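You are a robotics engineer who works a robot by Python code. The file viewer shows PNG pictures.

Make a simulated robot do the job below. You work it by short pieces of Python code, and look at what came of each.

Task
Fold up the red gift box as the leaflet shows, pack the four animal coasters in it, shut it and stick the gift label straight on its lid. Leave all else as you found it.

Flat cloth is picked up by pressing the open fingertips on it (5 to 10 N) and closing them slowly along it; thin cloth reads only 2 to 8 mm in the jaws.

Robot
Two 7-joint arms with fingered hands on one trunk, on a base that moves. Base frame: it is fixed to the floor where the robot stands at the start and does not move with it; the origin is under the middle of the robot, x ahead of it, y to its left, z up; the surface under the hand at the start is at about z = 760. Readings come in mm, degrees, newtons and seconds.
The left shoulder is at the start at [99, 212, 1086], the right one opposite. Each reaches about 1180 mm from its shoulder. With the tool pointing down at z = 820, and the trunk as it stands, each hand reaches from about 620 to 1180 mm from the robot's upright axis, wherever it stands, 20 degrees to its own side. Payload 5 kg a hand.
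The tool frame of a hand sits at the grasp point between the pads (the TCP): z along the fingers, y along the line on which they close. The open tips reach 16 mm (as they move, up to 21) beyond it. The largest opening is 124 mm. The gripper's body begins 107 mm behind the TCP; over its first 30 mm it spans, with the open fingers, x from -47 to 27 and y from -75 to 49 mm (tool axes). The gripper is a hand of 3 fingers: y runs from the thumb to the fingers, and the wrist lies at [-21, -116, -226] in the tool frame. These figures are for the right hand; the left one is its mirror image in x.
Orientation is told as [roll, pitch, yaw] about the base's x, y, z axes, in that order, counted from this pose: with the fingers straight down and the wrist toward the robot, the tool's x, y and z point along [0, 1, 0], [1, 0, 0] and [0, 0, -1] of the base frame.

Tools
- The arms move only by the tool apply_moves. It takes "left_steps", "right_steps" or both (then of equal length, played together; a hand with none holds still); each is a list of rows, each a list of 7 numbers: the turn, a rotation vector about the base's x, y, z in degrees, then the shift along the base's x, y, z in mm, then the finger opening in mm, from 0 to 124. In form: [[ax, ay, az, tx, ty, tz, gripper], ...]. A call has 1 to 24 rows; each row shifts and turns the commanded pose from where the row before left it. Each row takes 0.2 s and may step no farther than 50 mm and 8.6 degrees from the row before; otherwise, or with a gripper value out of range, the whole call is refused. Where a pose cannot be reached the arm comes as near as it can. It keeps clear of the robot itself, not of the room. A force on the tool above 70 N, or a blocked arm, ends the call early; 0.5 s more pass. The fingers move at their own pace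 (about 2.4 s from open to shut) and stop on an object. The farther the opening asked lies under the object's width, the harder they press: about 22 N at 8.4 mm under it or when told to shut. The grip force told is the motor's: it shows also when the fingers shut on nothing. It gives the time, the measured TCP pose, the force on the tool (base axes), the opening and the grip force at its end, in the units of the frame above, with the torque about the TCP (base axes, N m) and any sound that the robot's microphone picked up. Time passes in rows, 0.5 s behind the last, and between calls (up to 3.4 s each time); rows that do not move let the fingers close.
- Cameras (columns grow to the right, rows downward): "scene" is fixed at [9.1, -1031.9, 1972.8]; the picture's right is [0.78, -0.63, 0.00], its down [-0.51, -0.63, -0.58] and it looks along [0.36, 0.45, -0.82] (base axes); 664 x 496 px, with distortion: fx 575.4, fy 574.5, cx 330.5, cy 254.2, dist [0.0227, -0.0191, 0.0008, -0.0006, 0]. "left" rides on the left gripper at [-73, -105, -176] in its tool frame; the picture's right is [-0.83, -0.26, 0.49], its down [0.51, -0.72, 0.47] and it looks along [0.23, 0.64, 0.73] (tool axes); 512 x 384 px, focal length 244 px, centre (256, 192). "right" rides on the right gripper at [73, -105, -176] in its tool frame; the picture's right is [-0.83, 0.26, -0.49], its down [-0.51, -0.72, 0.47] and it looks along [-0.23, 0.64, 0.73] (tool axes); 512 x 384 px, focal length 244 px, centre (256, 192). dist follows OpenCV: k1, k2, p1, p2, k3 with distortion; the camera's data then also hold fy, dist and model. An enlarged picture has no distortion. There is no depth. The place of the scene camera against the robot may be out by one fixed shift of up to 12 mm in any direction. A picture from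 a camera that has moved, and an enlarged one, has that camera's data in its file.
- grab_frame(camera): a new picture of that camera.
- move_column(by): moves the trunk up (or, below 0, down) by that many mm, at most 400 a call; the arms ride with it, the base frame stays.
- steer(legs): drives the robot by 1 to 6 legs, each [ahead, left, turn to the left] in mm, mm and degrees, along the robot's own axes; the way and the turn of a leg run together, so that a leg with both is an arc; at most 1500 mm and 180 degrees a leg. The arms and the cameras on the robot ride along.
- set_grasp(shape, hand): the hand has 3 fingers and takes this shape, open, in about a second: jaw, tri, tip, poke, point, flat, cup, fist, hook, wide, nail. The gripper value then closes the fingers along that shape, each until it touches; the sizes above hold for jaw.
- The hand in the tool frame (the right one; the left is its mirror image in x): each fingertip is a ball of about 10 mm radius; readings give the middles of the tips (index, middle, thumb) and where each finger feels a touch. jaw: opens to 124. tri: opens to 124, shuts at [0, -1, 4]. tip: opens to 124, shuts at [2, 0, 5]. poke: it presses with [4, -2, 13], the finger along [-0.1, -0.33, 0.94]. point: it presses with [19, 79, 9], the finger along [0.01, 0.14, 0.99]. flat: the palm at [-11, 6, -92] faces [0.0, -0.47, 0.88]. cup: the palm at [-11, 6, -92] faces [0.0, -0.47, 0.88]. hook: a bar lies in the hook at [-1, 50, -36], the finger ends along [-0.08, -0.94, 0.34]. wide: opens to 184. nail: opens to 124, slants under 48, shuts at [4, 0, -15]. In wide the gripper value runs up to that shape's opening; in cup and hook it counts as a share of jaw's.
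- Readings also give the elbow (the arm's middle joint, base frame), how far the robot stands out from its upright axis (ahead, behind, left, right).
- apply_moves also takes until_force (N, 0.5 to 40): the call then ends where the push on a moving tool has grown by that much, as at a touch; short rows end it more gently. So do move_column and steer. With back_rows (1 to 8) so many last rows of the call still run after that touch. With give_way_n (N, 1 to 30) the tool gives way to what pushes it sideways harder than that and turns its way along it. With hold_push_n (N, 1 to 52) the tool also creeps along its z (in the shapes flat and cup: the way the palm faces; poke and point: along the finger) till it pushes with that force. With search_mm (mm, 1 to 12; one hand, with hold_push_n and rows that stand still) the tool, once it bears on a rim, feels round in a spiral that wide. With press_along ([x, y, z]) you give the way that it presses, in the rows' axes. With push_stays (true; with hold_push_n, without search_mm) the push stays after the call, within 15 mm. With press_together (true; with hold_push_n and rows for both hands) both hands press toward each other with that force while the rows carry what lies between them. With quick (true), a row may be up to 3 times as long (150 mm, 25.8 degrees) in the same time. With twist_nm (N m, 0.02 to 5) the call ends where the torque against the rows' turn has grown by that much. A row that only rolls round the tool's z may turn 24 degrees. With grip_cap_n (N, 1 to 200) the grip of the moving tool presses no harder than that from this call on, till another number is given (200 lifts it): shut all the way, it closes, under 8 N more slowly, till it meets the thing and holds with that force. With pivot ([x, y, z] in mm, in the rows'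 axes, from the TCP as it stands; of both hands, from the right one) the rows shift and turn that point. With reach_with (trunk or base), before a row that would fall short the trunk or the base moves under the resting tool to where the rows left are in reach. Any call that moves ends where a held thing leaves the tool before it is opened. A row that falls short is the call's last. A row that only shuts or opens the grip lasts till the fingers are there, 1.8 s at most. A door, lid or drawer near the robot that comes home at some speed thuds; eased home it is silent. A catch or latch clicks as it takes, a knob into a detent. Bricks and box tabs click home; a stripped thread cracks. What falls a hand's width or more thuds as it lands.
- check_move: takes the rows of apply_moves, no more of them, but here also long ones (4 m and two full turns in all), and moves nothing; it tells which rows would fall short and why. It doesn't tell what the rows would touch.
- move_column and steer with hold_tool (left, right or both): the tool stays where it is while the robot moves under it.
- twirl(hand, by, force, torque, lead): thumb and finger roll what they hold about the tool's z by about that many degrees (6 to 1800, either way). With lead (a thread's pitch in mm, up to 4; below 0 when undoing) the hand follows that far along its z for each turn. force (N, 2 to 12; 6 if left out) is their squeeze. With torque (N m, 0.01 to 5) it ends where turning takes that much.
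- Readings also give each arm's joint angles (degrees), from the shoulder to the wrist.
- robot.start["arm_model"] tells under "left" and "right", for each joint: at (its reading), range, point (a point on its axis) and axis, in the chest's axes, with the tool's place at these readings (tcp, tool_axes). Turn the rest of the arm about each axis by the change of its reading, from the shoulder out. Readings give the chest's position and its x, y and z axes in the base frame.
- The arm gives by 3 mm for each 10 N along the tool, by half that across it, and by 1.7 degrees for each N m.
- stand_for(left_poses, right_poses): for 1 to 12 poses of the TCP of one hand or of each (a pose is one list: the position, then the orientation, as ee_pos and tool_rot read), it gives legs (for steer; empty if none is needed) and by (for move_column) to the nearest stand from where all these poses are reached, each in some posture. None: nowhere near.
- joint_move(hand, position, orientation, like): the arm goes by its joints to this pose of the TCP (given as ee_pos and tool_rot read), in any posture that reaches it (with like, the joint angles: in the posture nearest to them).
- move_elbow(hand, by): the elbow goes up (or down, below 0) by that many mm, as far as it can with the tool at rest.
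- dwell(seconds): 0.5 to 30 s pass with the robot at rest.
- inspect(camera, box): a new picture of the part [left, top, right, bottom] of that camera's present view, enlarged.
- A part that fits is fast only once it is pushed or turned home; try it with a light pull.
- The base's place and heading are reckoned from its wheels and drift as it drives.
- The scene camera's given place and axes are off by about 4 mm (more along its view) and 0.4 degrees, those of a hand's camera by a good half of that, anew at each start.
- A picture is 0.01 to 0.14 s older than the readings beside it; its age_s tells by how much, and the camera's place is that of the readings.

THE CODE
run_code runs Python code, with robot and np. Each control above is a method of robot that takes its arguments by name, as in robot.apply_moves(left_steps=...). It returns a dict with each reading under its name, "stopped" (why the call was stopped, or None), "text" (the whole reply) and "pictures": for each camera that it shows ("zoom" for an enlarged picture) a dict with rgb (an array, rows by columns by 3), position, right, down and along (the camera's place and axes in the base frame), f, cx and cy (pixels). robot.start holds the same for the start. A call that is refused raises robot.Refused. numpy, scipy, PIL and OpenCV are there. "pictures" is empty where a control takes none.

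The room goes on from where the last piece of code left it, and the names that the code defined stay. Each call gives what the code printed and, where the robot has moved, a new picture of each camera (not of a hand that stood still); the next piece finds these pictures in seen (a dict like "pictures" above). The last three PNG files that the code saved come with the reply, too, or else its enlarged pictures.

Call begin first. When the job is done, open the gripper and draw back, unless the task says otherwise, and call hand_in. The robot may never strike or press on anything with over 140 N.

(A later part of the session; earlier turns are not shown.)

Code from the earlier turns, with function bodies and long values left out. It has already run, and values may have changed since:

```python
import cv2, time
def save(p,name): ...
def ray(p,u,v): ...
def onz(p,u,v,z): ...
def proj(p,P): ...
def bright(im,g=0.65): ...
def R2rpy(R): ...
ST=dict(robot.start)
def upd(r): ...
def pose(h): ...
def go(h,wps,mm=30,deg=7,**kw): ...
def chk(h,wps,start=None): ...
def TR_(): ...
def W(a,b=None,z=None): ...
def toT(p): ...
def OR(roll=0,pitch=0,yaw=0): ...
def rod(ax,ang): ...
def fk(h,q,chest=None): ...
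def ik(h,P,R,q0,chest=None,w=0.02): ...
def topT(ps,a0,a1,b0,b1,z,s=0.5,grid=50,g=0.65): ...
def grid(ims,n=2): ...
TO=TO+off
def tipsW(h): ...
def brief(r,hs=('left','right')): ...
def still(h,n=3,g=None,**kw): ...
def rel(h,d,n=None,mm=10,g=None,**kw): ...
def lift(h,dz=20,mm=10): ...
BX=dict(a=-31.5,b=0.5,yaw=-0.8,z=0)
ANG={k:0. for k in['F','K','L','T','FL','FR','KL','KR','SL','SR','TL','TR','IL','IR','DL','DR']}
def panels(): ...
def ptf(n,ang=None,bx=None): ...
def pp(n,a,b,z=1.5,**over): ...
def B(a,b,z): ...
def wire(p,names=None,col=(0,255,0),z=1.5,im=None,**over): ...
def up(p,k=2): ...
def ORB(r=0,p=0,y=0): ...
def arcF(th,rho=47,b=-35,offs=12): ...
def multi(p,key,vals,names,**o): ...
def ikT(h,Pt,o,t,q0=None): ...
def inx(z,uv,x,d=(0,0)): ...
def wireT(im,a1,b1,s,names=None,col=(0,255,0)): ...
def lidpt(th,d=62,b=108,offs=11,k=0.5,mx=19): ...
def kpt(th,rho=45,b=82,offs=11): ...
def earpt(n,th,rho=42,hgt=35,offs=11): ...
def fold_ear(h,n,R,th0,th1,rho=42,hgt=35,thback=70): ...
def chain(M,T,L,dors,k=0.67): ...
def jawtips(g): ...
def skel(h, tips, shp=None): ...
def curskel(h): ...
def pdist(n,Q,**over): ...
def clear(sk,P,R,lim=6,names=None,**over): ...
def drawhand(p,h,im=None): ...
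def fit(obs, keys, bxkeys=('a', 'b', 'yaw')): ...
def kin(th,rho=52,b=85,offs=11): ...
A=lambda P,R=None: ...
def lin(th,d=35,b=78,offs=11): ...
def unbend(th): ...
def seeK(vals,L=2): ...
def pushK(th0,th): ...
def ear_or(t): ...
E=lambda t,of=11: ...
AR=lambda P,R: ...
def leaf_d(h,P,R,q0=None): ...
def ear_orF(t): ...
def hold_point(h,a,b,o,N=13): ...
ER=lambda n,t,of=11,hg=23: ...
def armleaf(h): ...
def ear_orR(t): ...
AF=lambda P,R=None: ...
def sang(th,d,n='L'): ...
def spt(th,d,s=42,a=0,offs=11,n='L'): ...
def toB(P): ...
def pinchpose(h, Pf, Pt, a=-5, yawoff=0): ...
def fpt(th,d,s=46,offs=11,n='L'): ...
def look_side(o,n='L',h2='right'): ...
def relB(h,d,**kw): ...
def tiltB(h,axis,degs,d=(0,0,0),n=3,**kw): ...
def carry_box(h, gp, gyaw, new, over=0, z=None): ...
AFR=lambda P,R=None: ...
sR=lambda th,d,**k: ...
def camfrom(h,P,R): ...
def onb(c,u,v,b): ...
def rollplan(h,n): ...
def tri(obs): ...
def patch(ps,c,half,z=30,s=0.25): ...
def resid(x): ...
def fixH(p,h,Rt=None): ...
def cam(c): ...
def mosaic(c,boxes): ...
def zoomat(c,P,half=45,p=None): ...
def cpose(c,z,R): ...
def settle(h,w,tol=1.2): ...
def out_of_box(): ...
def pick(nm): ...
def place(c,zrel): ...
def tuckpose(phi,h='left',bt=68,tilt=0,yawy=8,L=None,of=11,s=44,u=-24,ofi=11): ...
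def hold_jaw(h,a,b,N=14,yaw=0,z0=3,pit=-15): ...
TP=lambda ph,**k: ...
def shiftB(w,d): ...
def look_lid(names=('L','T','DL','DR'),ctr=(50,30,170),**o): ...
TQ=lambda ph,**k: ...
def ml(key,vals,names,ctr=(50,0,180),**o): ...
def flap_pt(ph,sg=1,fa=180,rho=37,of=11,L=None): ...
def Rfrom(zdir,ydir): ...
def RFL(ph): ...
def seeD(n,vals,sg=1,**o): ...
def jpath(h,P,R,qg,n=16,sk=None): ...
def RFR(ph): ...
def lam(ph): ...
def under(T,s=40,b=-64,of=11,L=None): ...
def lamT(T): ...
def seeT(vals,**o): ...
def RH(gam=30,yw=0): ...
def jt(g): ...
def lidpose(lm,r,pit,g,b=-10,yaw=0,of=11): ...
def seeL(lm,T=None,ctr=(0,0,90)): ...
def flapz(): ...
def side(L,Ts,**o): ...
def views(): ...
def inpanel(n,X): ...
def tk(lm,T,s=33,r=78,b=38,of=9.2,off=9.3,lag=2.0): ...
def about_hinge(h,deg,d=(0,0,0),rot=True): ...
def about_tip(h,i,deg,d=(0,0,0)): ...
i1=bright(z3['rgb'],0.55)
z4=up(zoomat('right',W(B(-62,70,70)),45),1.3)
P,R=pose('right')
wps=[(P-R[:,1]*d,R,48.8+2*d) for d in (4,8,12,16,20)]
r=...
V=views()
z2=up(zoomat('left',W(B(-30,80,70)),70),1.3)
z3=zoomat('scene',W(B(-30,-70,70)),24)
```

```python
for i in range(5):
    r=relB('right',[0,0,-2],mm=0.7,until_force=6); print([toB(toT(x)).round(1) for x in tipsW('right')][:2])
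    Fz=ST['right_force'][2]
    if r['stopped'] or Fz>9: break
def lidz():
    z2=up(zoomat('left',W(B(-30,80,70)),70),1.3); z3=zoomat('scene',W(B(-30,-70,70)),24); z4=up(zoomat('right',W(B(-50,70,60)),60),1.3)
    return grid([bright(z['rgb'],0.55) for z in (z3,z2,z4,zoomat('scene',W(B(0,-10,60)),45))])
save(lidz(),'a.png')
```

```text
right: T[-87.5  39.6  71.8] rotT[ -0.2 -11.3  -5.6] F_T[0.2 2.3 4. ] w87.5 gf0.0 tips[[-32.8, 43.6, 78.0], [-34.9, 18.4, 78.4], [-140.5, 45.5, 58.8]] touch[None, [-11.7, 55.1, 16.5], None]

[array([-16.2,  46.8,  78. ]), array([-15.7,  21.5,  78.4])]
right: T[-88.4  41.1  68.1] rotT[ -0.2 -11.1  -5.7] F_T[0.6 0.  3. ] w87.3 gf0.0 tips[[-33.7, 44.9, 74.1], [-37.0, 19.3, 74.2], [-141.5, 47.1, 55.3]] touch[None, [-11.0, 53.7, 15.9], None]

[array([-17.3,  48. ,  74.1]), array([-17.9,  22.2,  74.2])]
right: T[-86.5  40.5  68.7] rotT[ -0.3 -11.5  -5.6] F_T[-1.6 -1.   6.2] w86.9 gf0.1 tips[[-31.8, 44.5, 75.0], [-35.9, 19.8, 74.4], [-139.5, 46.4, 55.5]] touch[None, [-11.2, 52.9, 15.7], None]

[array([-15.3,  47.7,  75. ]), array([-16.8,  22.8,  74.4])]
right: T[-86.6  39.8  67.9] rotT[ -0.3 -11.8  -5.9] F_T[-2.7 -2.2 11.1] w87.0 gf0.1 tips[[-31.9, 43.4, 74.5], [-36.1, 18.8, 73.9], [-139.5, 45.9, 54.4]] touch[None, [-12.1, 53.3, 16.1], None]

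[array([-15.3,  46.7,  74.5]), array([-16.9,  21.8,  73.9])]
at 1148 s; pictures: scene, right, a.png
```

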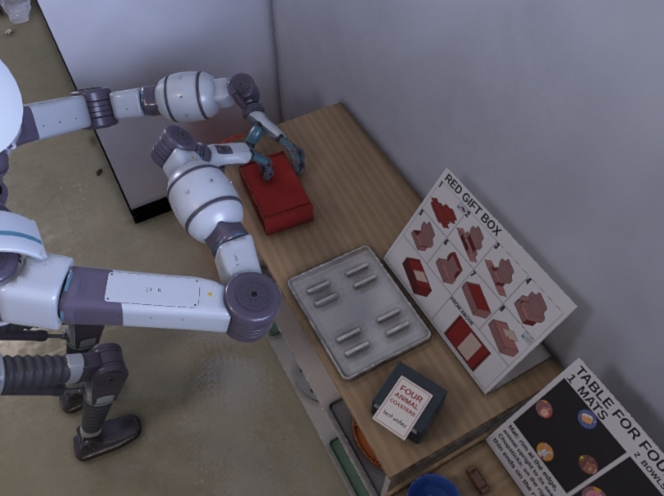

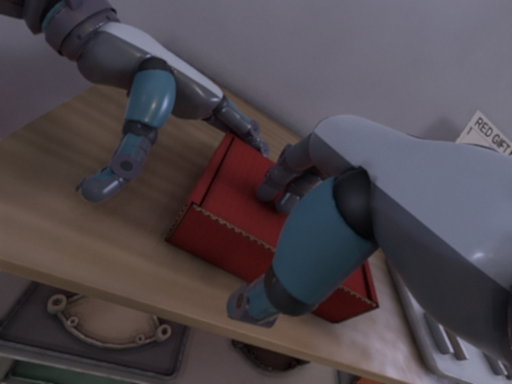

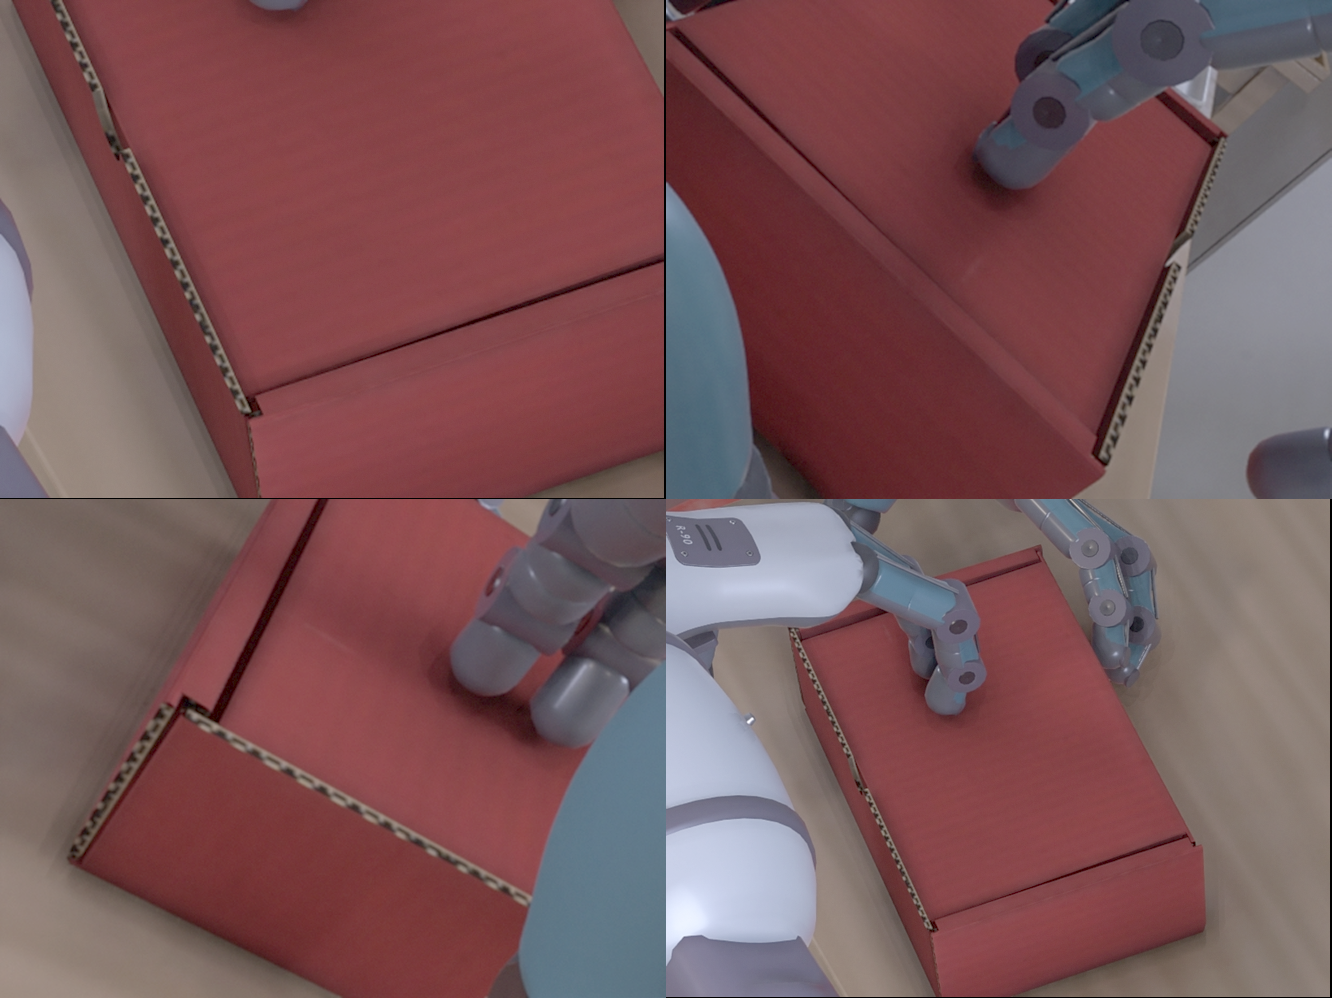

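```python
r=relB('right',[0,0,1],mm=1,quiet=True)
r=relB('left',[12,0,0],mm=6,quiet=True); r=relB('left',[0,70,50],mm=12)
r=upd(robot.dwell(seconds=15)); brief(r,['right'])
r=relB('right',[0,0,8],mm=1.5); r=relB('right',[0,0,30],mm=6,quiet=True)
r=upd(robot.dwell(seconds=3))
save(lidz(),'a.png')
```

```text
left: T[ -2.8 161.7  77.7] rotT[-61.5   0.  -43.6] F_T[ 0.2  1.  -0.1] w183.4 gf0.0 tips[[78.8, 100.7, 95.0], [87.1, 107.8, 72.7], [-65.7, 244.8, 86.8]] touchNone

right: T[-87.6  40.6  67.2] rotT[ -0.3 -11.8  -6. ] F_T[-3.1 -1.3  9.8] w87.5 gf0.0 tips[[-33.0, 44.2, 73.8], [-35.4, 19.5, 73.0], [-140.5, 46.8, 53.7]] touch[None, [-10.4, 53.9, 17.2], None]

right: T[-86.9  40.5  71.5] rotT[ -0.2 -10.9  -5.6] F_T[ 0.4  0.1 -0.7] w87.5 gf0.2 tips[[-32.2, 44.5, 77.3], [-33.4, 20.7, 78.3], [-140.1, 46.4, 58.9]] touchNone
at 1173 s; pictures: scene, right, left, a.png
```

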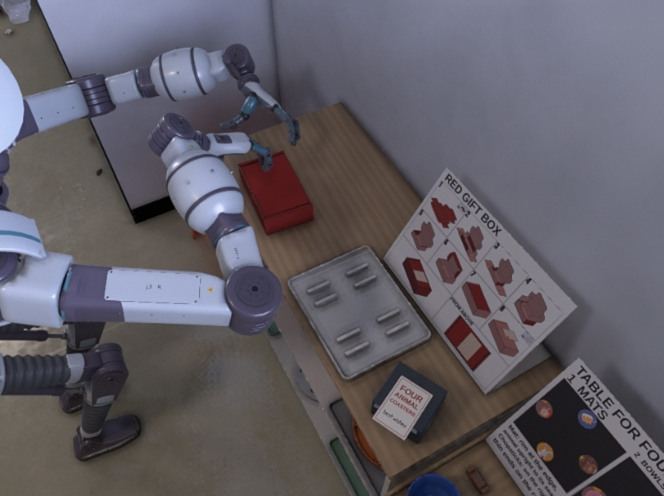

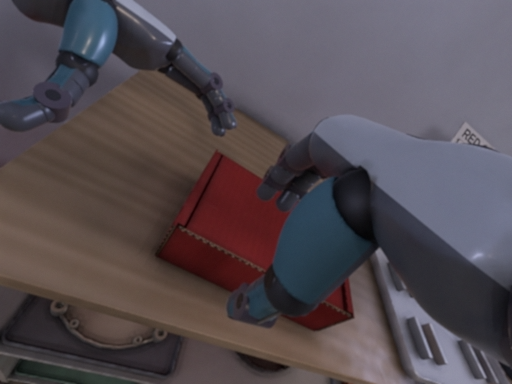

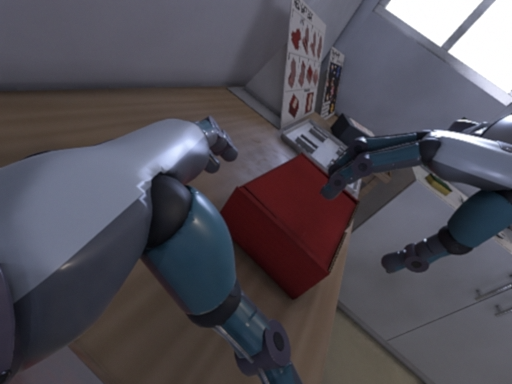

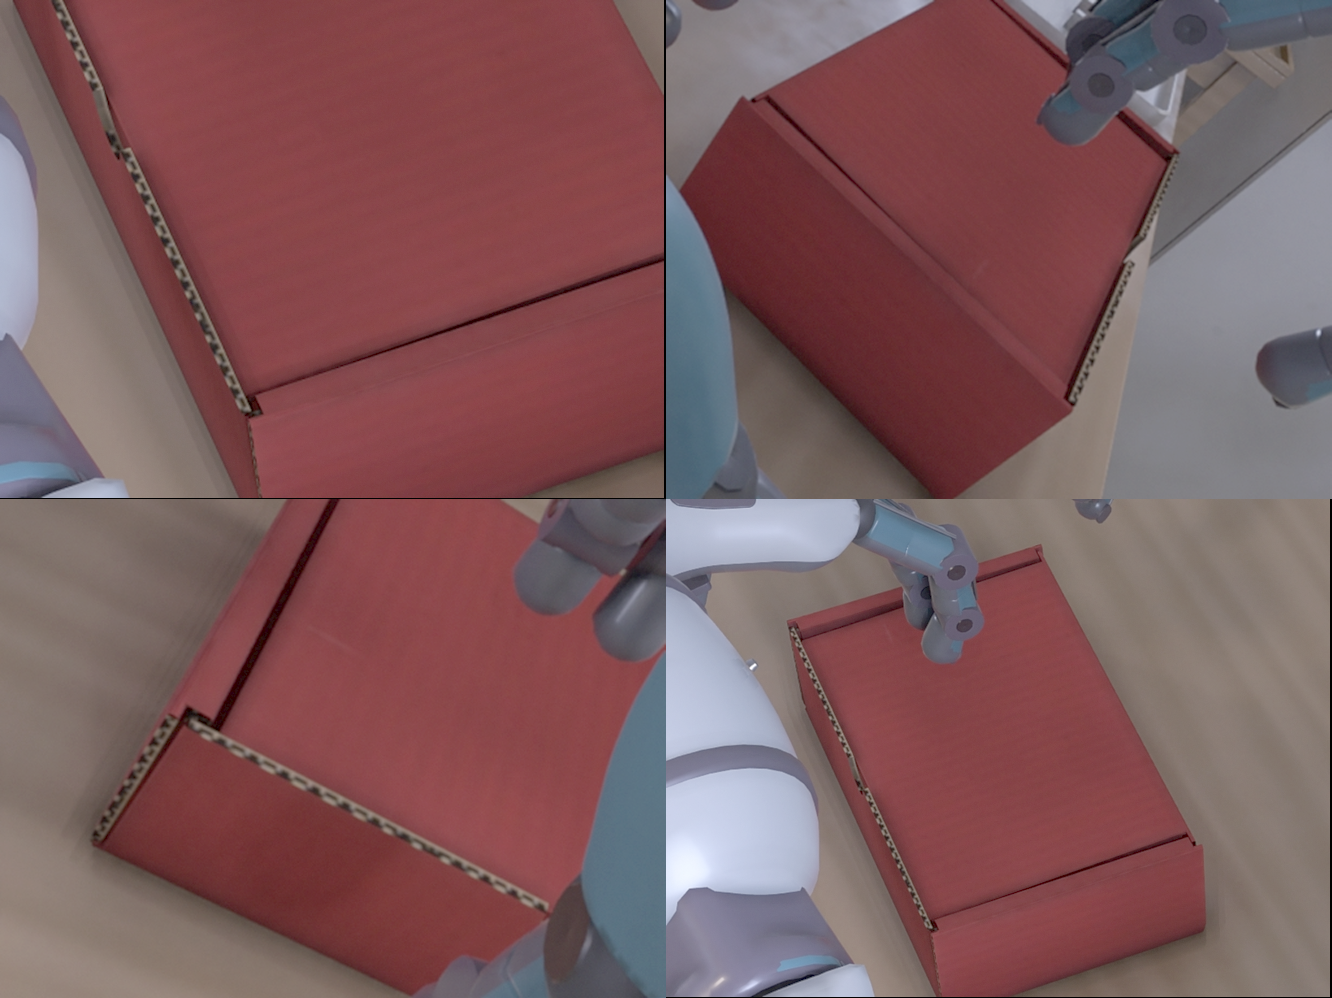

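```python
ANG.update(L=92,T=88,F=90,DL=90,DR=90)
r=rel('left',[-20,60,60],mm=15,quiet=True)
wps=[(W(-85,20,200),OR(0,-10,0)),(W(-70,-300,230),OR(0,-10,5)),(W(-60,-560,220),OR(0,-5,0))]
c=chk('right',wps); print(c[:300])
for w in wps: print(leaf_d('right',*w))
z=zoomat('scene',W(-50,-650,60),55); save(bright(z['rgb']),'a.png')
save(topT(z,-170,70,-790,-530,60,s=0.4,grid=20),'b.png')
```

```text
every row is in reach
right fingertips at the last pose, as now bent (base frame): [[456.0, -663.0, 979.0], [452.0, -687.0, 980.0], [347.0, -653.0, 972.0]]
(0, 17, 437, array([-238.,   -1.,  402.]), array([-258., -443.,  368.]))
(0, 18, 462, array([-221., -335.,  432.]), array([-486., -632.,  239.]))
(0, 39, 441, array([-195., -581.,  435.]), array([-607., -672.,  298.]))
at 1176 s; pictures: scene, left, a.png, b.png
```

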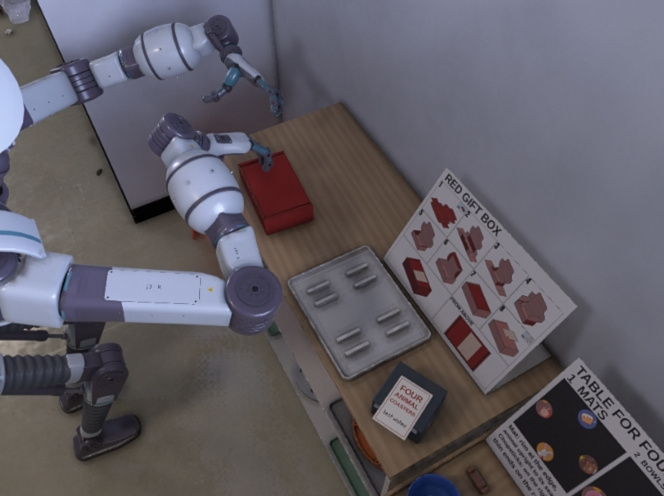

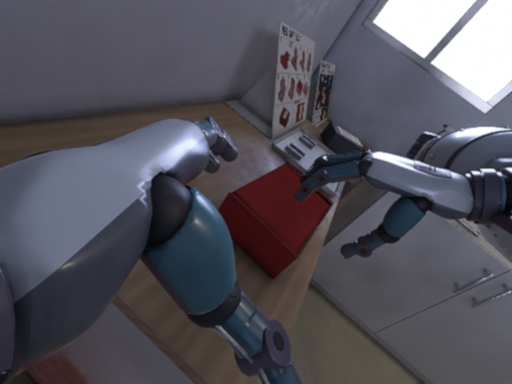

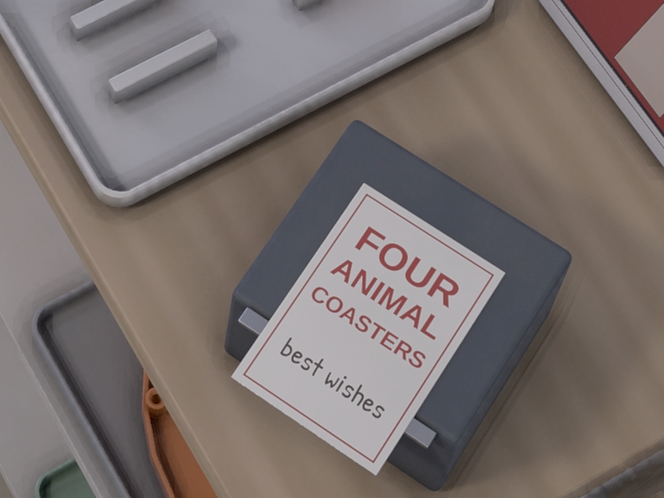

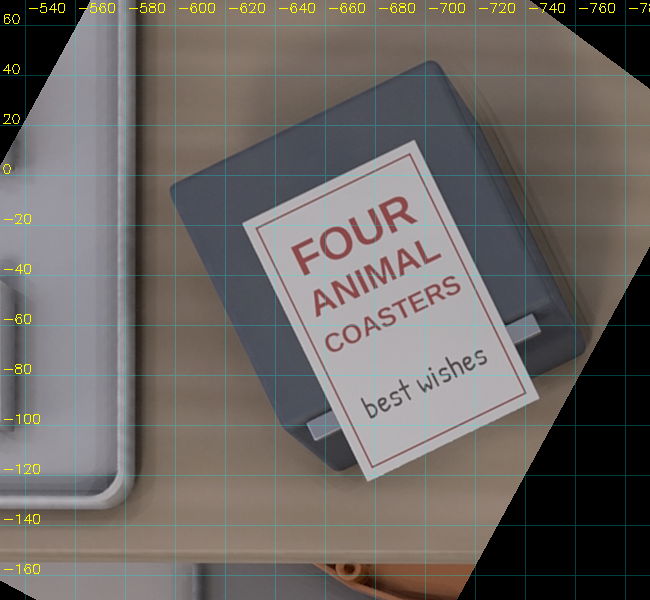

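```python
zS=z
pl=cam('left'); zl=robot.inspect(camera='left',box=[290,100,512,330])['pictures']['zoom']; zl=fixH(zl,'left')
wps=[(W(-85,20,200),OR(0,-10,0)),(W(-70,-300,230),OR(0,-10,0)),(W(-60,-520,200),OR(0,-10,-25))]
print(chk('right',wps)[:100],[leaf_d('right',*w) for w in wps])
r=go('right',wps,mm=25,deg=6); print(ST['right_joint angles'],toT(ST['right_elbow']))
save(grid([up(zl,1.5),up(cam('left'),1.5)]),'a.png')
```

```text
every row is in reach
right fingertips at the last pose, as now bent (base frame): [[457.0, -647.0,  [(0, 17, 437, array([-238.,   -1.,  402.]), array([-258., -443.,  368.])), (0, 17, 465, array([-223., -321.,  432.]), array([-481., -631.,  248.])), (0, 27, 437, array([-208., -475.,  402.]), array([-592., -670.,  302.]))]
right: T[ -58.2 -519.3  199.1] rotT[  0.3  -9.9 -24.9] F_T[ 0.3 -0.   0.4] w87.5 gf0.1 tips[[-5.1, -533.6, 204.0], [-14.1, -555.7, 204.8], [-106.6, -496.0, 187.4]] touchNone

[100.8, 85.6, -54.7, 116.6, 53.8, -73.6, 58.6] [-594.1 -670.6  321.4]
at 1182 s; pictures: scene, right, a.png
```

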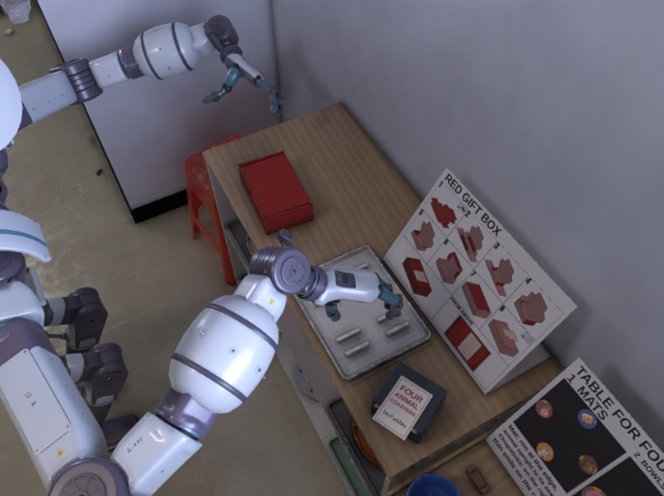

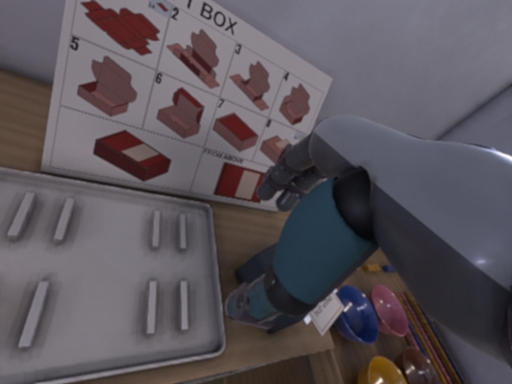

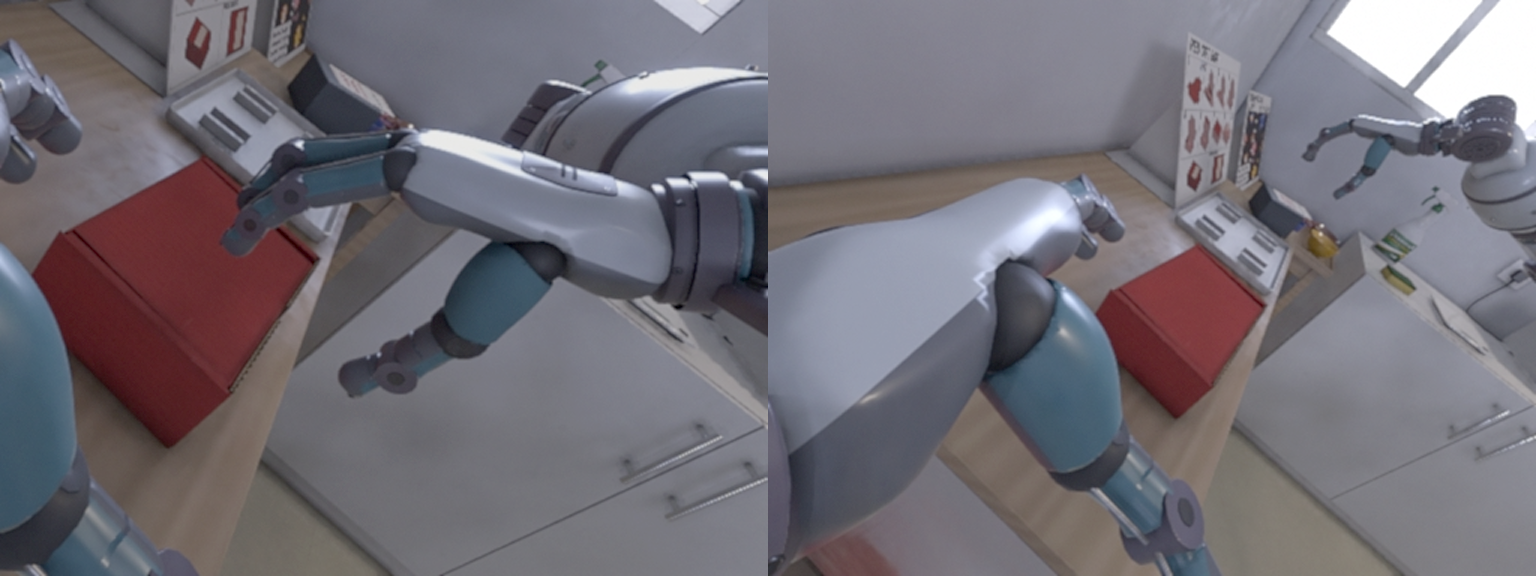

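```python
wps=[(W(-40,-770,190),OR(0,-12,-35))]
print(chk('right',wps)[:100],[leaf_d('right',*w) for w in wps])
r=go('right',wps,mm=25,deg=6); print(ST['right_joint angles'],toT(ST['right_elbow']))
zR=zoomat('right',W(-50,-670,65),75); zF=zoomat('right',W(175,-620,60),60)
save(grid([up(zR,1.3),up(zF,1.3)]),'a.png')
```

```text
every row is in reach
right fingertips at the last pose, as now bent (base frame): [[425.0, -904.0,  [(0, 53, 408, array([-183., -696.,  387.]), array([-622., -674.,  326.]))]
right: T[ -42.  -772.7  189.1] rotT[ -0.1 -11.9 -35.1] F_T[ 0.9  0.4 -0.7] w87.5 gf0.1 tips[[7.5, -796.1, 195.9], [-5.3, -816.2, 196.9], [-85.2, -741.5, 175.5]] touchNone

[94.8, 89.3, -51.9, 90.5, 57.8, -58.8, 44.0] [-626.  -674.5  334.4]
at 1184 s; pictures: scene, right, a.png
```

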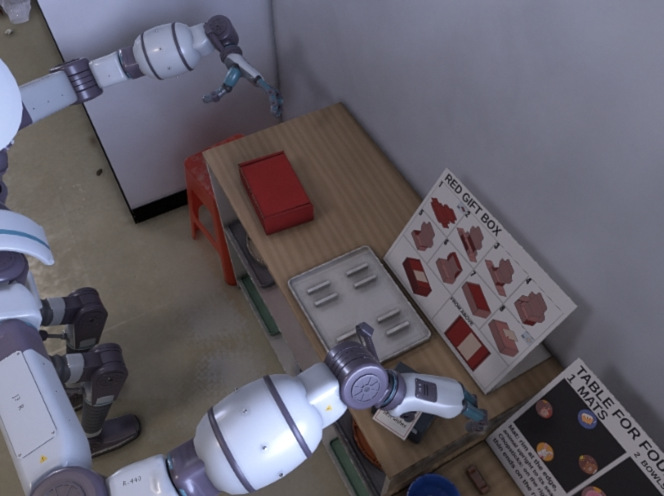

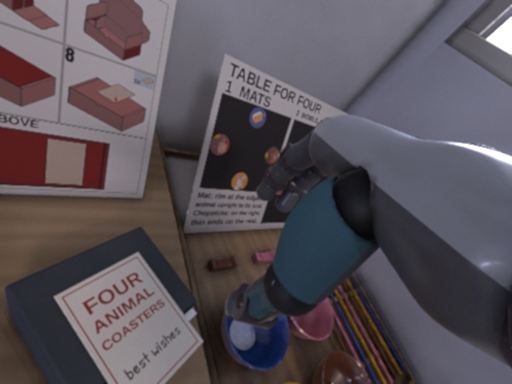

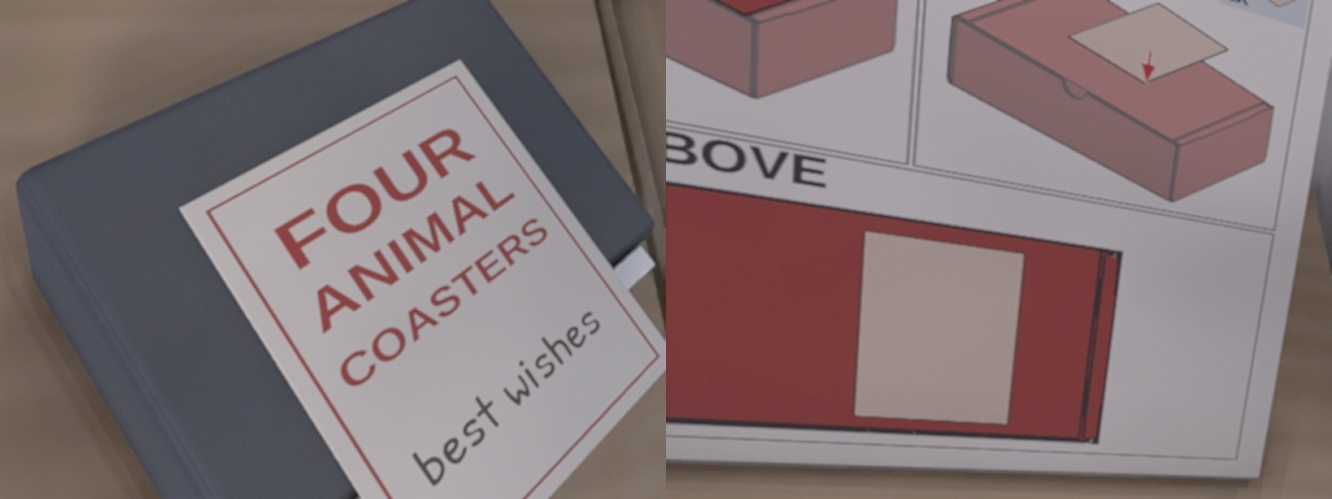

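```python
pr=cam('right'); zRu=up(zR,1.3)
zR2=fixH(robot.inspect(camera='right',box=[110,284,243,384])['pictures']['zoom'],'right')
print('TL',tri([(zS,364,183),(zRu,180,208)]))
print('TR',tri([(zS,505,272),(zRu,460,60)]))
print('BR',tri([(zS,376,475),(pr,203,341)]))
print('blkBL',tri([(zS,357,121),(zRu,18,178)]))
z8=fixH(robot.inspect(camera='right',box=[55,45,165,135])['pictures']['zoom'],'right')
zA=fixH(robot.inspect(camera='right',box=[0,105,140,210])['pictures']['zoom'],'right')
save(grid([up(zR2,1.3),up(z8,1.3),up(zA,1.3)]),'a.png')
```

```text
TL (array([ -28.3, -636.5,   89.7]), [0.3, 0.3])
TR (array([   5.1, -702.2,   86.1]), [0.2, 0.2])
BR (array([ -94. , -750.8,   82.8]), [0.9, 0.9])
blkBL (array([ -13.7, -607.8,   86.3]), [0.1, 0.1])
at 1184 s; pictures: a.png
```

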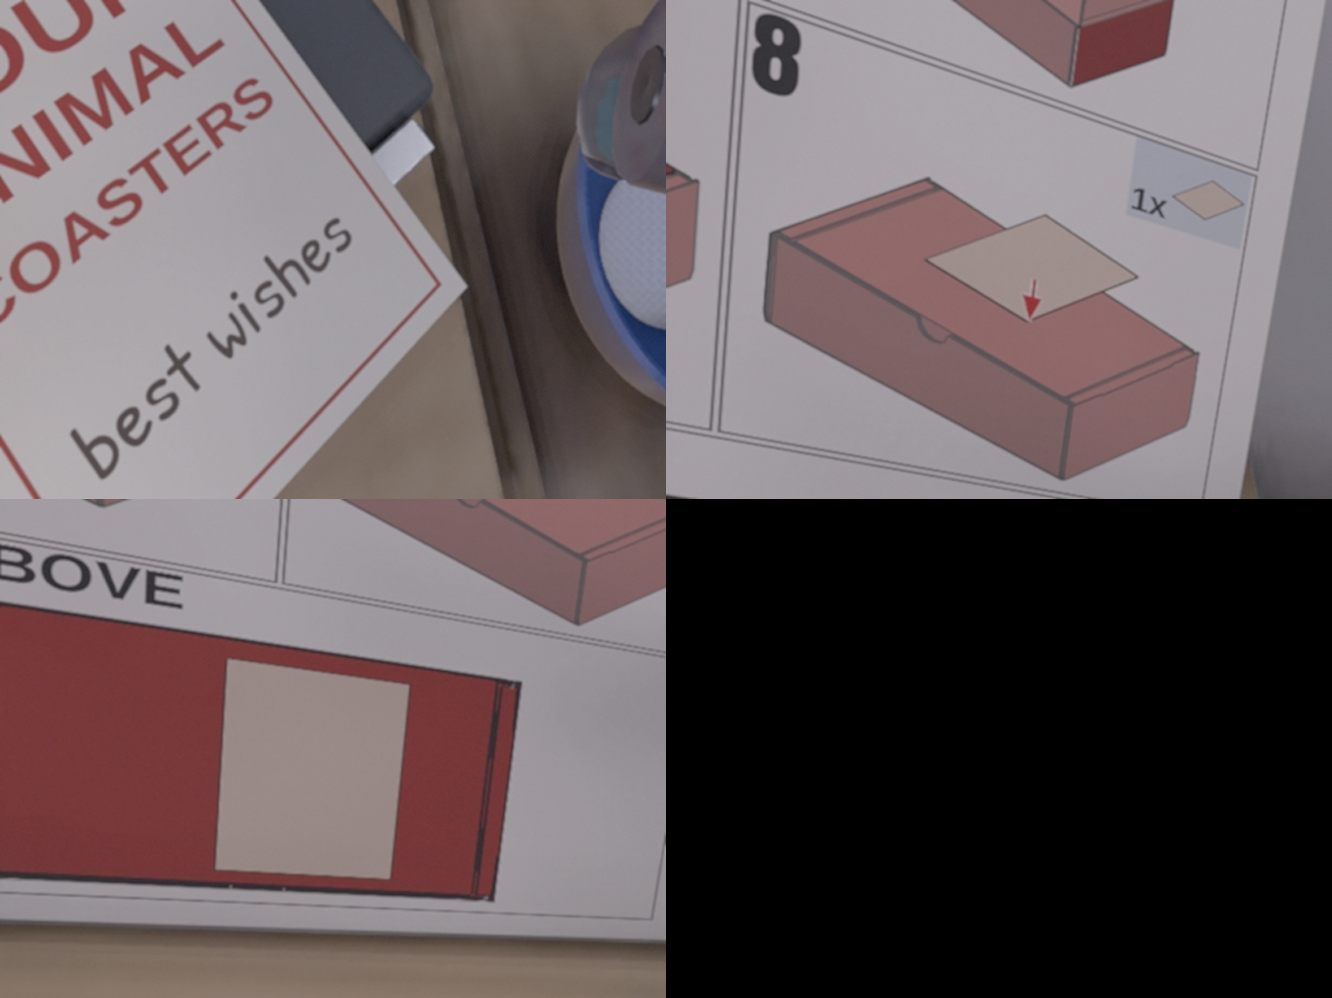

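```python
zt=TO[2]
for u,v in [(163,160),(190,290),(208,380)]: print('table edge',toT(onz(pr,u,v,zt)).round(0))
im1=topT(zS,-160,40,-790,-590,86,s=0.3,grid=20); im2=topT([zR2,zR,pr],-160,40,-790,-590,86,s=0.3,grid=20)
save(grid([im1,im2]),'a.png')
pl=cam('left')
# cabinet corner and bottle in left camera, floor not known -> print rays at table height
for nm2,u,v in [('cab corner',(1366-768)/1.5,272/1.5),('cab back',(1357-768)/1.5,233/1.5),('bottle foot',(1388-768)/1.5,255/1.5)]:
    o,d=ray(pl,u,v); print(nm2,[toT(onz(pl,u,v,zt+h)).round(0) for h in (-30,0,30)])
def RL_(p,yaw): return OR(0,-p,yaw)
for p,yaw in [(85,8),(85,15),(80,26)]:
    for Pt in [(-100,-715,86),(-170,-725,90)]:
        q,e,mg=ik('right',W(*Pt),RL_(p,yaw),np.array([90,60,-50,100,30,0,60.])); pts=fk('right',q)[2]
        print(p,yaw,Pt,round(e),round(mg),q.round(0),'el',toT(pts[3]).round(0),'wr',toT(pts[5]).round(0))
for p,yaw in [(75,-24),(75,-15),(85,-24)]:
    q,e,mg=ik('right',W(-72,-18,88),RL_(p,yaw),np.array([90,40,-50,120,60,-60,60.])); pts=fk('right',q)[2]
    print('box',p,yaw,round(e),round(mg),q.round(0),'el',toT(pts[3]).round(0),'wr',toT(pts[5]).round(0))
```

```text
table edge [ 233. -791.    0.]
table edge [ -20. -788.    0.]
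table edge [-127. -785.    0.]
cab corner [array([ -445., -1079.,   -30.]), array([-404., -941.,    0.]), array([-363., -803.,   30.])]
cab back [array([ -433., -1618.,   -30.]), array([ -393., -1429.,     0.]), array([ -353., -1240.,    30.])]
bottle foot [array([ -623., -1661.,   -30.]), array([ -565., -1468.,     0.]), array([ -507., -1275.,    30.])]
85 8 (-100, -715, 86) 0 63 [12. 59. 18. 81. 35. 51. 32.] el [-729. -613.  101.] wr [-330. -769.  -10.]
85 8 (-170, -725, 90) 0 59 [ 1. 54. 30. 85. 31. 51. 37.] el [-790. -598.   98.] wr [-400. -779.   -6.]
85 15 (-100, -715, 86) 0 55 [13. 66. 10. 75. 40. 60. 36.] el [-704. -637.  146.] wr [-321. -796.  -10.]
85 15 (-170, -725, 90) 0 52 [-5. 65. 24. 80. 41. 63. 36.] el [-763. -637.  166.] wr [-391. -806.   -6.]
80 26 (-100, -715, 86) 0 42 [ 23.  79. -15.  68.  47.  73.  42.] el [-652. -665.  230.] wr [-308. -840.   11.]
80 26 (-170, -725, 90) 0 28 [ 51.  92. -64.  73.  66.  87.  34.] el [-645. -676.  322.] wr [-378. -850.   15.]
box 75 -24 0 26 [ 52.  16. -53. 118. -84. -78.  69.] el [-514. -300. -111.] wr [-307.   63.   35.]
box 75 -15 0 22 [ 51.  21. -51. 122. -80. -70.  73.] el [-530. -336. -106.] wr [-317.   26.   35.]
box 85 -24 0 30 [ 49.  16. -51. 114. -97. -73.  78.] el [-536. -297. -118.] wr [-295.   58.   -8.]
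at 1184 s; pictures: a.png
```

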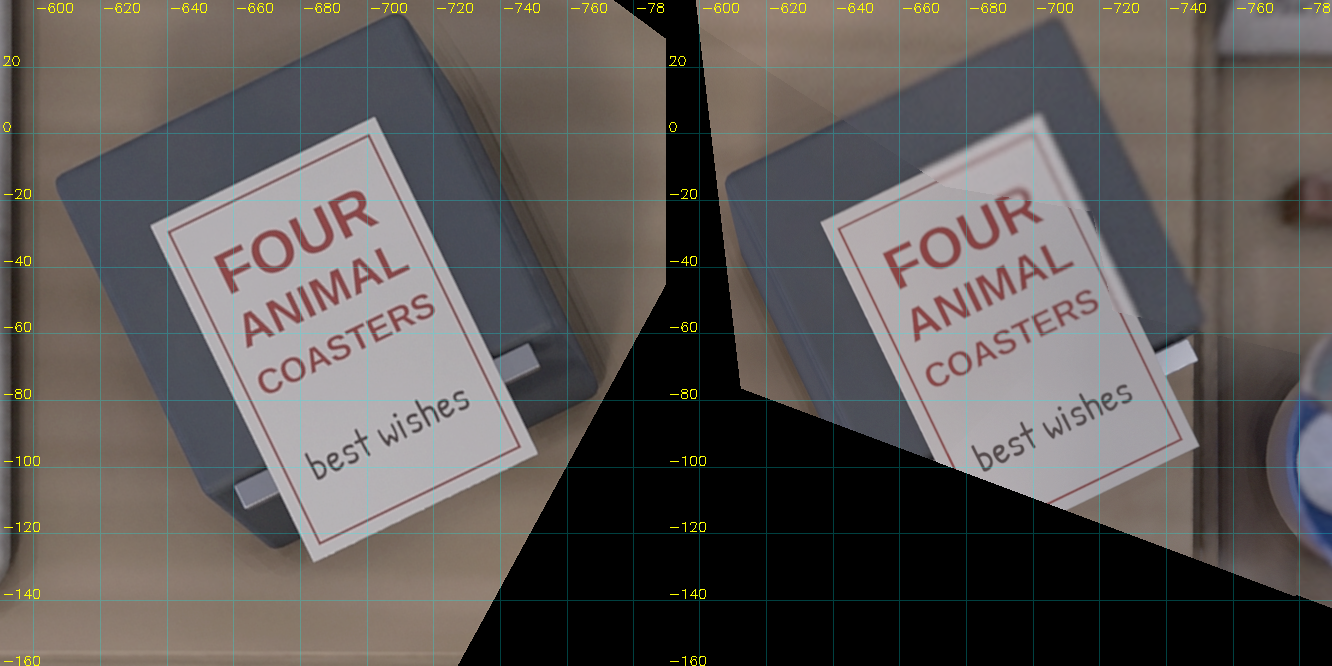

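```python
def RUP(yaw,dn=0):
    y=np.radians(yaw); d=np.radians(dn); z=np.array([np.cos(y)*np.cos(d),np.sin(y)*np.cos(d),-np.sin(d)]); yy=np.array([0,0,-1.]); yy-=z*(yy@z); yy/=np.linalg.norm(yy)
    return TR_()@np.c_[np.cross(yy,z),yy,z]
rng=np.random.default_rng(0); q0=np.array(ST['right_joint angles'])
for nm2,Pt,R in [('pick',(-104,-713,86),RUP(25.6)),('place',(-72,-20,90),RUP(-6,11))]:
    seen_=[]
    for sd in ([95,85,-52,90,58,-58,-140],[95,85,-52,90,110,-70,-150],[95,85,-52,90,-70,60,30],[60,50,-20,100,100,-60,-150],[120,50,-90,110,60,-70,-110],[60,50,-20,100,100,-60,160],[120,50,-90,110,-110,70,60]):
        q,e,mg=ik('right',W(*Pt),R,np.array(sd,float)); pts=fk('right',q)[2]
        print(nm2,round(e),round(mg),q.round(0),'el',toT(pts[3]).round(0),'wr',toT(pts[5]).round(0))
```

```text
pick 0 37 [  36.  110.  -44.   90.   18.   34. -109.] el [-638. -654.  474.] wr [-317. -791.  202.]
pick 0 40 [ 48. 107. -49.  90.   5.  33. -99.] el [-663. -662.  445.] wr [-317. -791.  202.]
pick 0 45 [ 74. 102. -66.  90. -16.  34. -84.] el [-696. -671.  396.] wr [-317. -791.  202.]
pick 109 0 [ -66.   76.   79.  108.   69.  -10. -172.] el [-744. -670.  341.] wr [-336. -668.  167.]
pick 0 41 [ 53. 106. -52.  90.   0.  33. -96.] el [-672. -665.  435.] wr [-317. -791.  202.]
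pick 0 41 [  9.  63.  40.  90. 104. -61. 131.] el [-727. -635.  147.] wr [-317. -791.  202.]
pick 0 45 [ 80. 102. -70.  90. -19.  34. -81.] el [-701. -672.  387.] wr [-317. -791.  202.]
place 0 15 [ 125.   32. -101.  129.   42.  -93.  -74.] el [-242. -414.  319.] wr [-268.   22.  247.]
place 0 15 [ 125.   32. -101.  129.   42.  -93.  -74.] el [-242. -414.  319.] wr [-268.   22.  247.]
place 0 15 [ 128.   31. -105.  129. -137.   91.  109.] el [-239. -410.  341.] wr [-268.   22.  247.]
place 0 15 [122.  32. -98. 129.  40. -95. -76.] el [-245. -418.  296.] wr [-268.   22.  247.]
place 0 15 [ 125.   32. -101.  129.   42.  -93.  -74.] el [-242. -414.  319.] wr [-268.   22.  247.]
place 46 0 [  46.  -23.  -15.  132.  -30. -102.  172.] el [-557.    1.  -91.] wr [-273.  -14.  248.]
place 0 15 [ 128.   31. -105.  129. -137.   91.  109.] el [-239. -410.  341.] wr [-268.   22.  247.]
at 1184 s; pictures: none, as the robot has not moved
```

```python
Ppre=W(-170,-690,220)
JP=jpath('right',Ppre,RUP(15),[74,102,-66,90,-5,25,-95],n=14)
print(chk('right',JP)[:600])
q=ik('right',Ppre,RUP(15),np.array([74,102,-66,90,-5,25,-95.]))[0]
# continuity from pre-grasp to the box
for f in np.linspace(0,1,9):
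    P=W(np.array([-104,-713,150])*(1-f)+np.array([-72,-20,150])*f); R=RUP(25.6-31.6*f,11*f); q,e,mg=ik('right',P,R,q); pts=fk('right',q)[2]
    print(round(f,2),round(e),round(mg),q.round(0),toT(pts[3]).round(0))
```

```text
target [ 96. 116. -73. 108. -45.  31. -45.] 0 31
0.07 [ -41. -800.  209.] hand bbox [-197. -836.  189.] [  11. -635.  384.] el [-637. -675.  340.] {}
0.14 [ -42. -822.  231.] hand bbox [-210. -849.  207.] [  11. -647.  381.] el [-651. -676.  348.] {}
0.21 [ -43. -837.  255.] hand bbox [-224. -852.  230.] [  10. -662.  378.] el [-665. -676.  355.] {}
0.29 [ -44. -845.  278.] hand bbox [-237. -856.  256.] [   9. -681.  374.] el [-679. -675.  362.] {}
0.36 [ -46. -846.  300.] hand bbox [-252. -867.  273.] [   6. -703.  371.] el [-693. -674.  370.] {}
0.43 [ -49. -839.  317.] hand bbox [-266. -868.  268.] [   1. -715.  367.] el [-707. -673.  377.] {}
0.5 [ -53. -826.  329.] hand bbox [-281. -862.  267.] [  -6. -717.  363.] el [-721. -670.  384.] {}
0.57 [ -59. -809.  335.] hand bbox [-296. -847.  272.] [ -15. -707.  359.] el [-735. -668.  391.] {}
0.64 [ -67. -788.  333.] hand bbox [-312. -825.  280.] [ -28. -695.  357.] el [-749. -665.  398.] {}
0.71 [ -78. -765.  323.] hand bbox [-328. -803.  265.] [ -46. -687.  358.] el [-762. -661.  405.] {}
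0.79 [ -93. -742.  306.] hand bbox [-344. -812.  241.] [ -68. -681.  350.] el [-776. -657.  412.] {}
0.86 [-113. -721.  283.] hand bbox [-360. -816.  211.] [ -95. -678.  344.] el [-790. -652.  418.] {}
0.93 [-138. -703.  253.] hand bbox [-377. -814.  178.] [-127. -678.  340.] el [-804. -647.  425.] {}
1.0 [-170. -690.  220.] hand bbox [-394. -808.  147.] [-163. -675.  336.] el [-817. -642.  431.] {}
every row is in reach
right fingertips at the last pose, as now bent (base frame): [[274.0, -776.0, 928.0], [271.0, -753.0, 927.0], [272.0, -768.0, 1037.0]]
0.0 0 42 [ 80. 105. -65.  91. -25.  37. -73.] [-717. -667.  409.]
0.12 0 38 [ 80. 107. -64. 106. -42.  25. -50.] [-730. -663.  423.]
0.25 0 25 [ 73. 108. -56. 119. -80.  18.  -6.] [-718. -662.  436.]
0.38 0 15 [  83.  101.  -59.  129. -116.   31.   33.] [-695. -672.  385.]
0.5 0 8 [  68.   91.  -39.  136. -130.   49.   52.] [-631. -675.  332.]
0.62 0 4 [  91.   76.  -59.  140. -137.   69.   62.] [-534. -652.  265.]
0.75 0 4 [ 113.   63.  -81.  140. -140.   82.   78.] [-418. -602.  279.]
0.88 0 8 [ 126.   47.  -94.  136. -137.   89.   94.] [-314. -519.  327.]
1.0 0 14 [ 133.   32. -101.  130. -130.   92.  107.] [-244. -414.  380.]
at 1184 s; pictures: scene
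```

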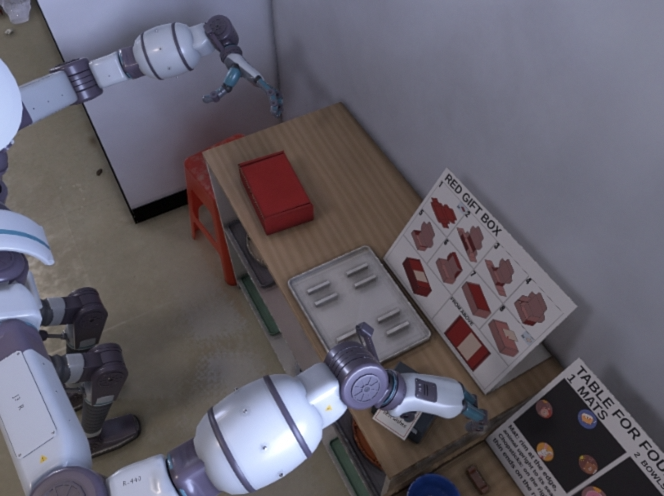

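```python
r=still('right',4,g=44,quiet=True)
Pp=W(-150,-700,220); Rp=RUP(20)
ql=ik('right',Pp,Rp,np.array([85,108,-66,100,-30,33,-65.]))[0]; print(ql.round(0))
try:
    r=upd(robot.joint_move(hand='right',position=[float(x) for x in Pp],orientation=[float(x) for x in R2rpy(Rp)],like=[float(x) for x in ql])); brief(r,['right'])
except robot.Refused as e: print('refused',e)
print(ST['right_joint angles'],toT(ST['right_elbow']),(TR_().T@pose('right')[1]).round(3), ST['right_tool_rot'])
save(bright(up(cam('right'),1.5)['rgb']),'a.png')
```

```text
[ 93. 113. -70. 102. -38.  36. -55.]
solution.py:74: UserWarning: Gimbal lock detected. Setting third angle to zero since it is not possible to uniquely determine all angles.
right: T[-150.8 -698.8  219.4] rotT[-174.7   89.9   25.4] F_T[0.5 0.9 0.7] w45.0 gf0.2 tips[[-144.0, -705.1, 188.5], [-152.7, -683.2, 186.9], [-147.0, -697.2, 252.9]] touchNone

[90.7, 113.5, -68.9, 102.0, -35.2, 35.1, -57.2] [-789.2 -653.6  437. ] [[ 0.3  0.   0.9]
 [-0.9  0.   0.3]
 [-0.  -1.   0. ]] [-174.7, 89.9, 15.1]
at 1190 s; pictures: scene, right, a.png
```

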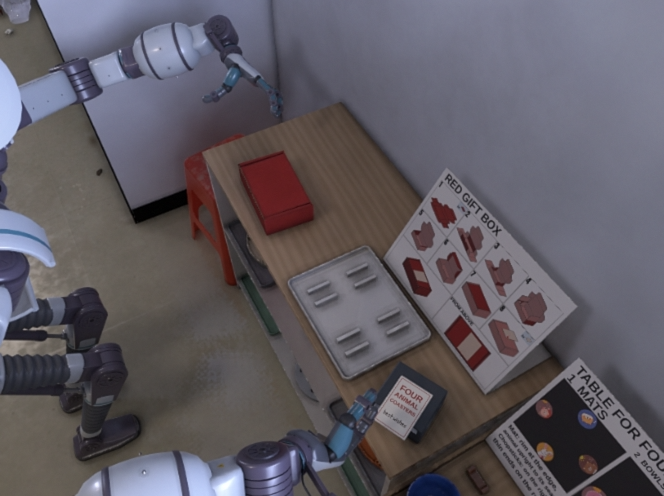

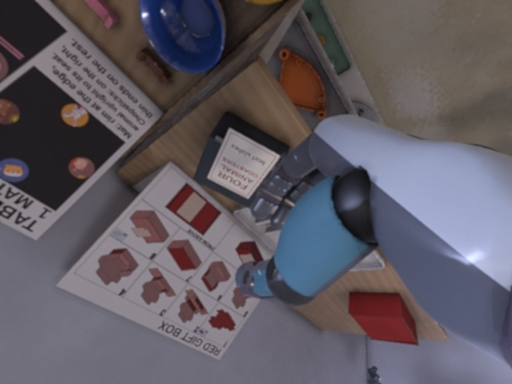

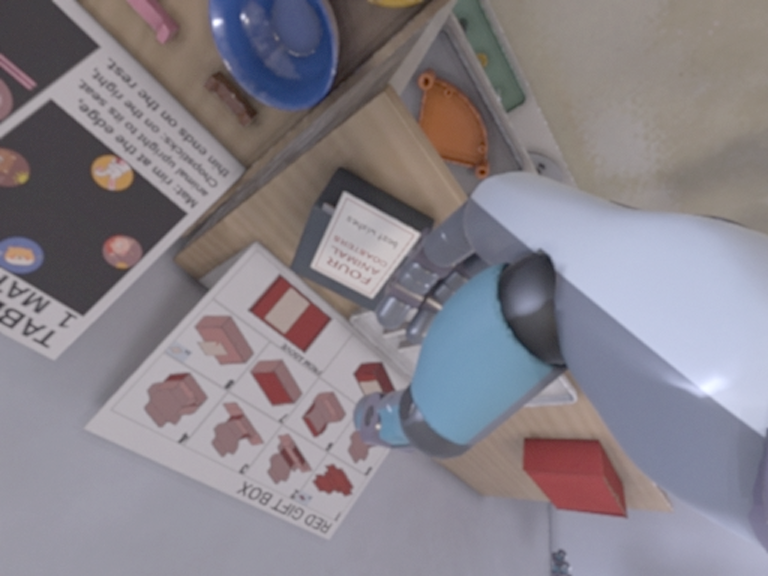

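```python
p1=zoomat('right',W(-70,-697,86),55)
LB=np.array([-112.2,-717.5,86.]); LY=25.6
def LP(u,v=0,z=0): y=np.radians(LY); return LB+np.array([u*np.cos(y)-v*np.sin(y),u*np.sin(y)+v*np.cos(y),z])
wps=[(W(LP(-45,0,70)),RUP(LY),36),(W(LP(-45,0,0)),RUP(LY),36)]
print(chk('right',wps)[:200])
r=go('right',wps,mm=12,deg=4,until_force=None) if False else go('right',wps,mm=12,deg=4); print(ST['right_joint angles'],toT(ST['right_elbow']))
p2=zoomat('right',W(LP(40)),55); s2=zoomat('scene',W(LP(30)),36)
def mark(p,pts,col=(0,255,0)):
    im=bright(p['rgb']).copy()
    for X in pts:
        u,v=proj(p,W(X)); cv2.drawMarker(im,(int(round(u)),int(round(v))),col,cv2.MARKER_CROSS,12,1)
    return im
cs=[LP(0,37.4),LP(0,-37.4),LP(112,37.4),LP(112,-37.4)]
p1u,p2u=up(p1,1.3),up(p2,1.3)
save(grid([mark(p1u,cs),mark(p2u,cs),mark(s2,cs)]),'a.png')
```

```text
every row is in reach
right fingertips at the last pose, as now bent (base frame): [[285.0, -826.0, 816.0], [278.0, -804.0, 815.0], [282.0, -819.0, 880.0]]
right: T[-151.3 -738.5   85.8] rotT[-169.6   89.8   36.1] F_T[0.7 0.2 0.8] w36.2 gf0.0 tips[[-142.8, -743.6, 59.1], [-153.7, -722.5, 58.2], [-147.8, -736.5, 115.2]] touchNone

[97.7, 105.6, -86.2, 89.9, -21.9, 38.5, -82.1] [-743.1 -669.5  371.2]
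at 1193 s; pictures: scene, right, a.png
```

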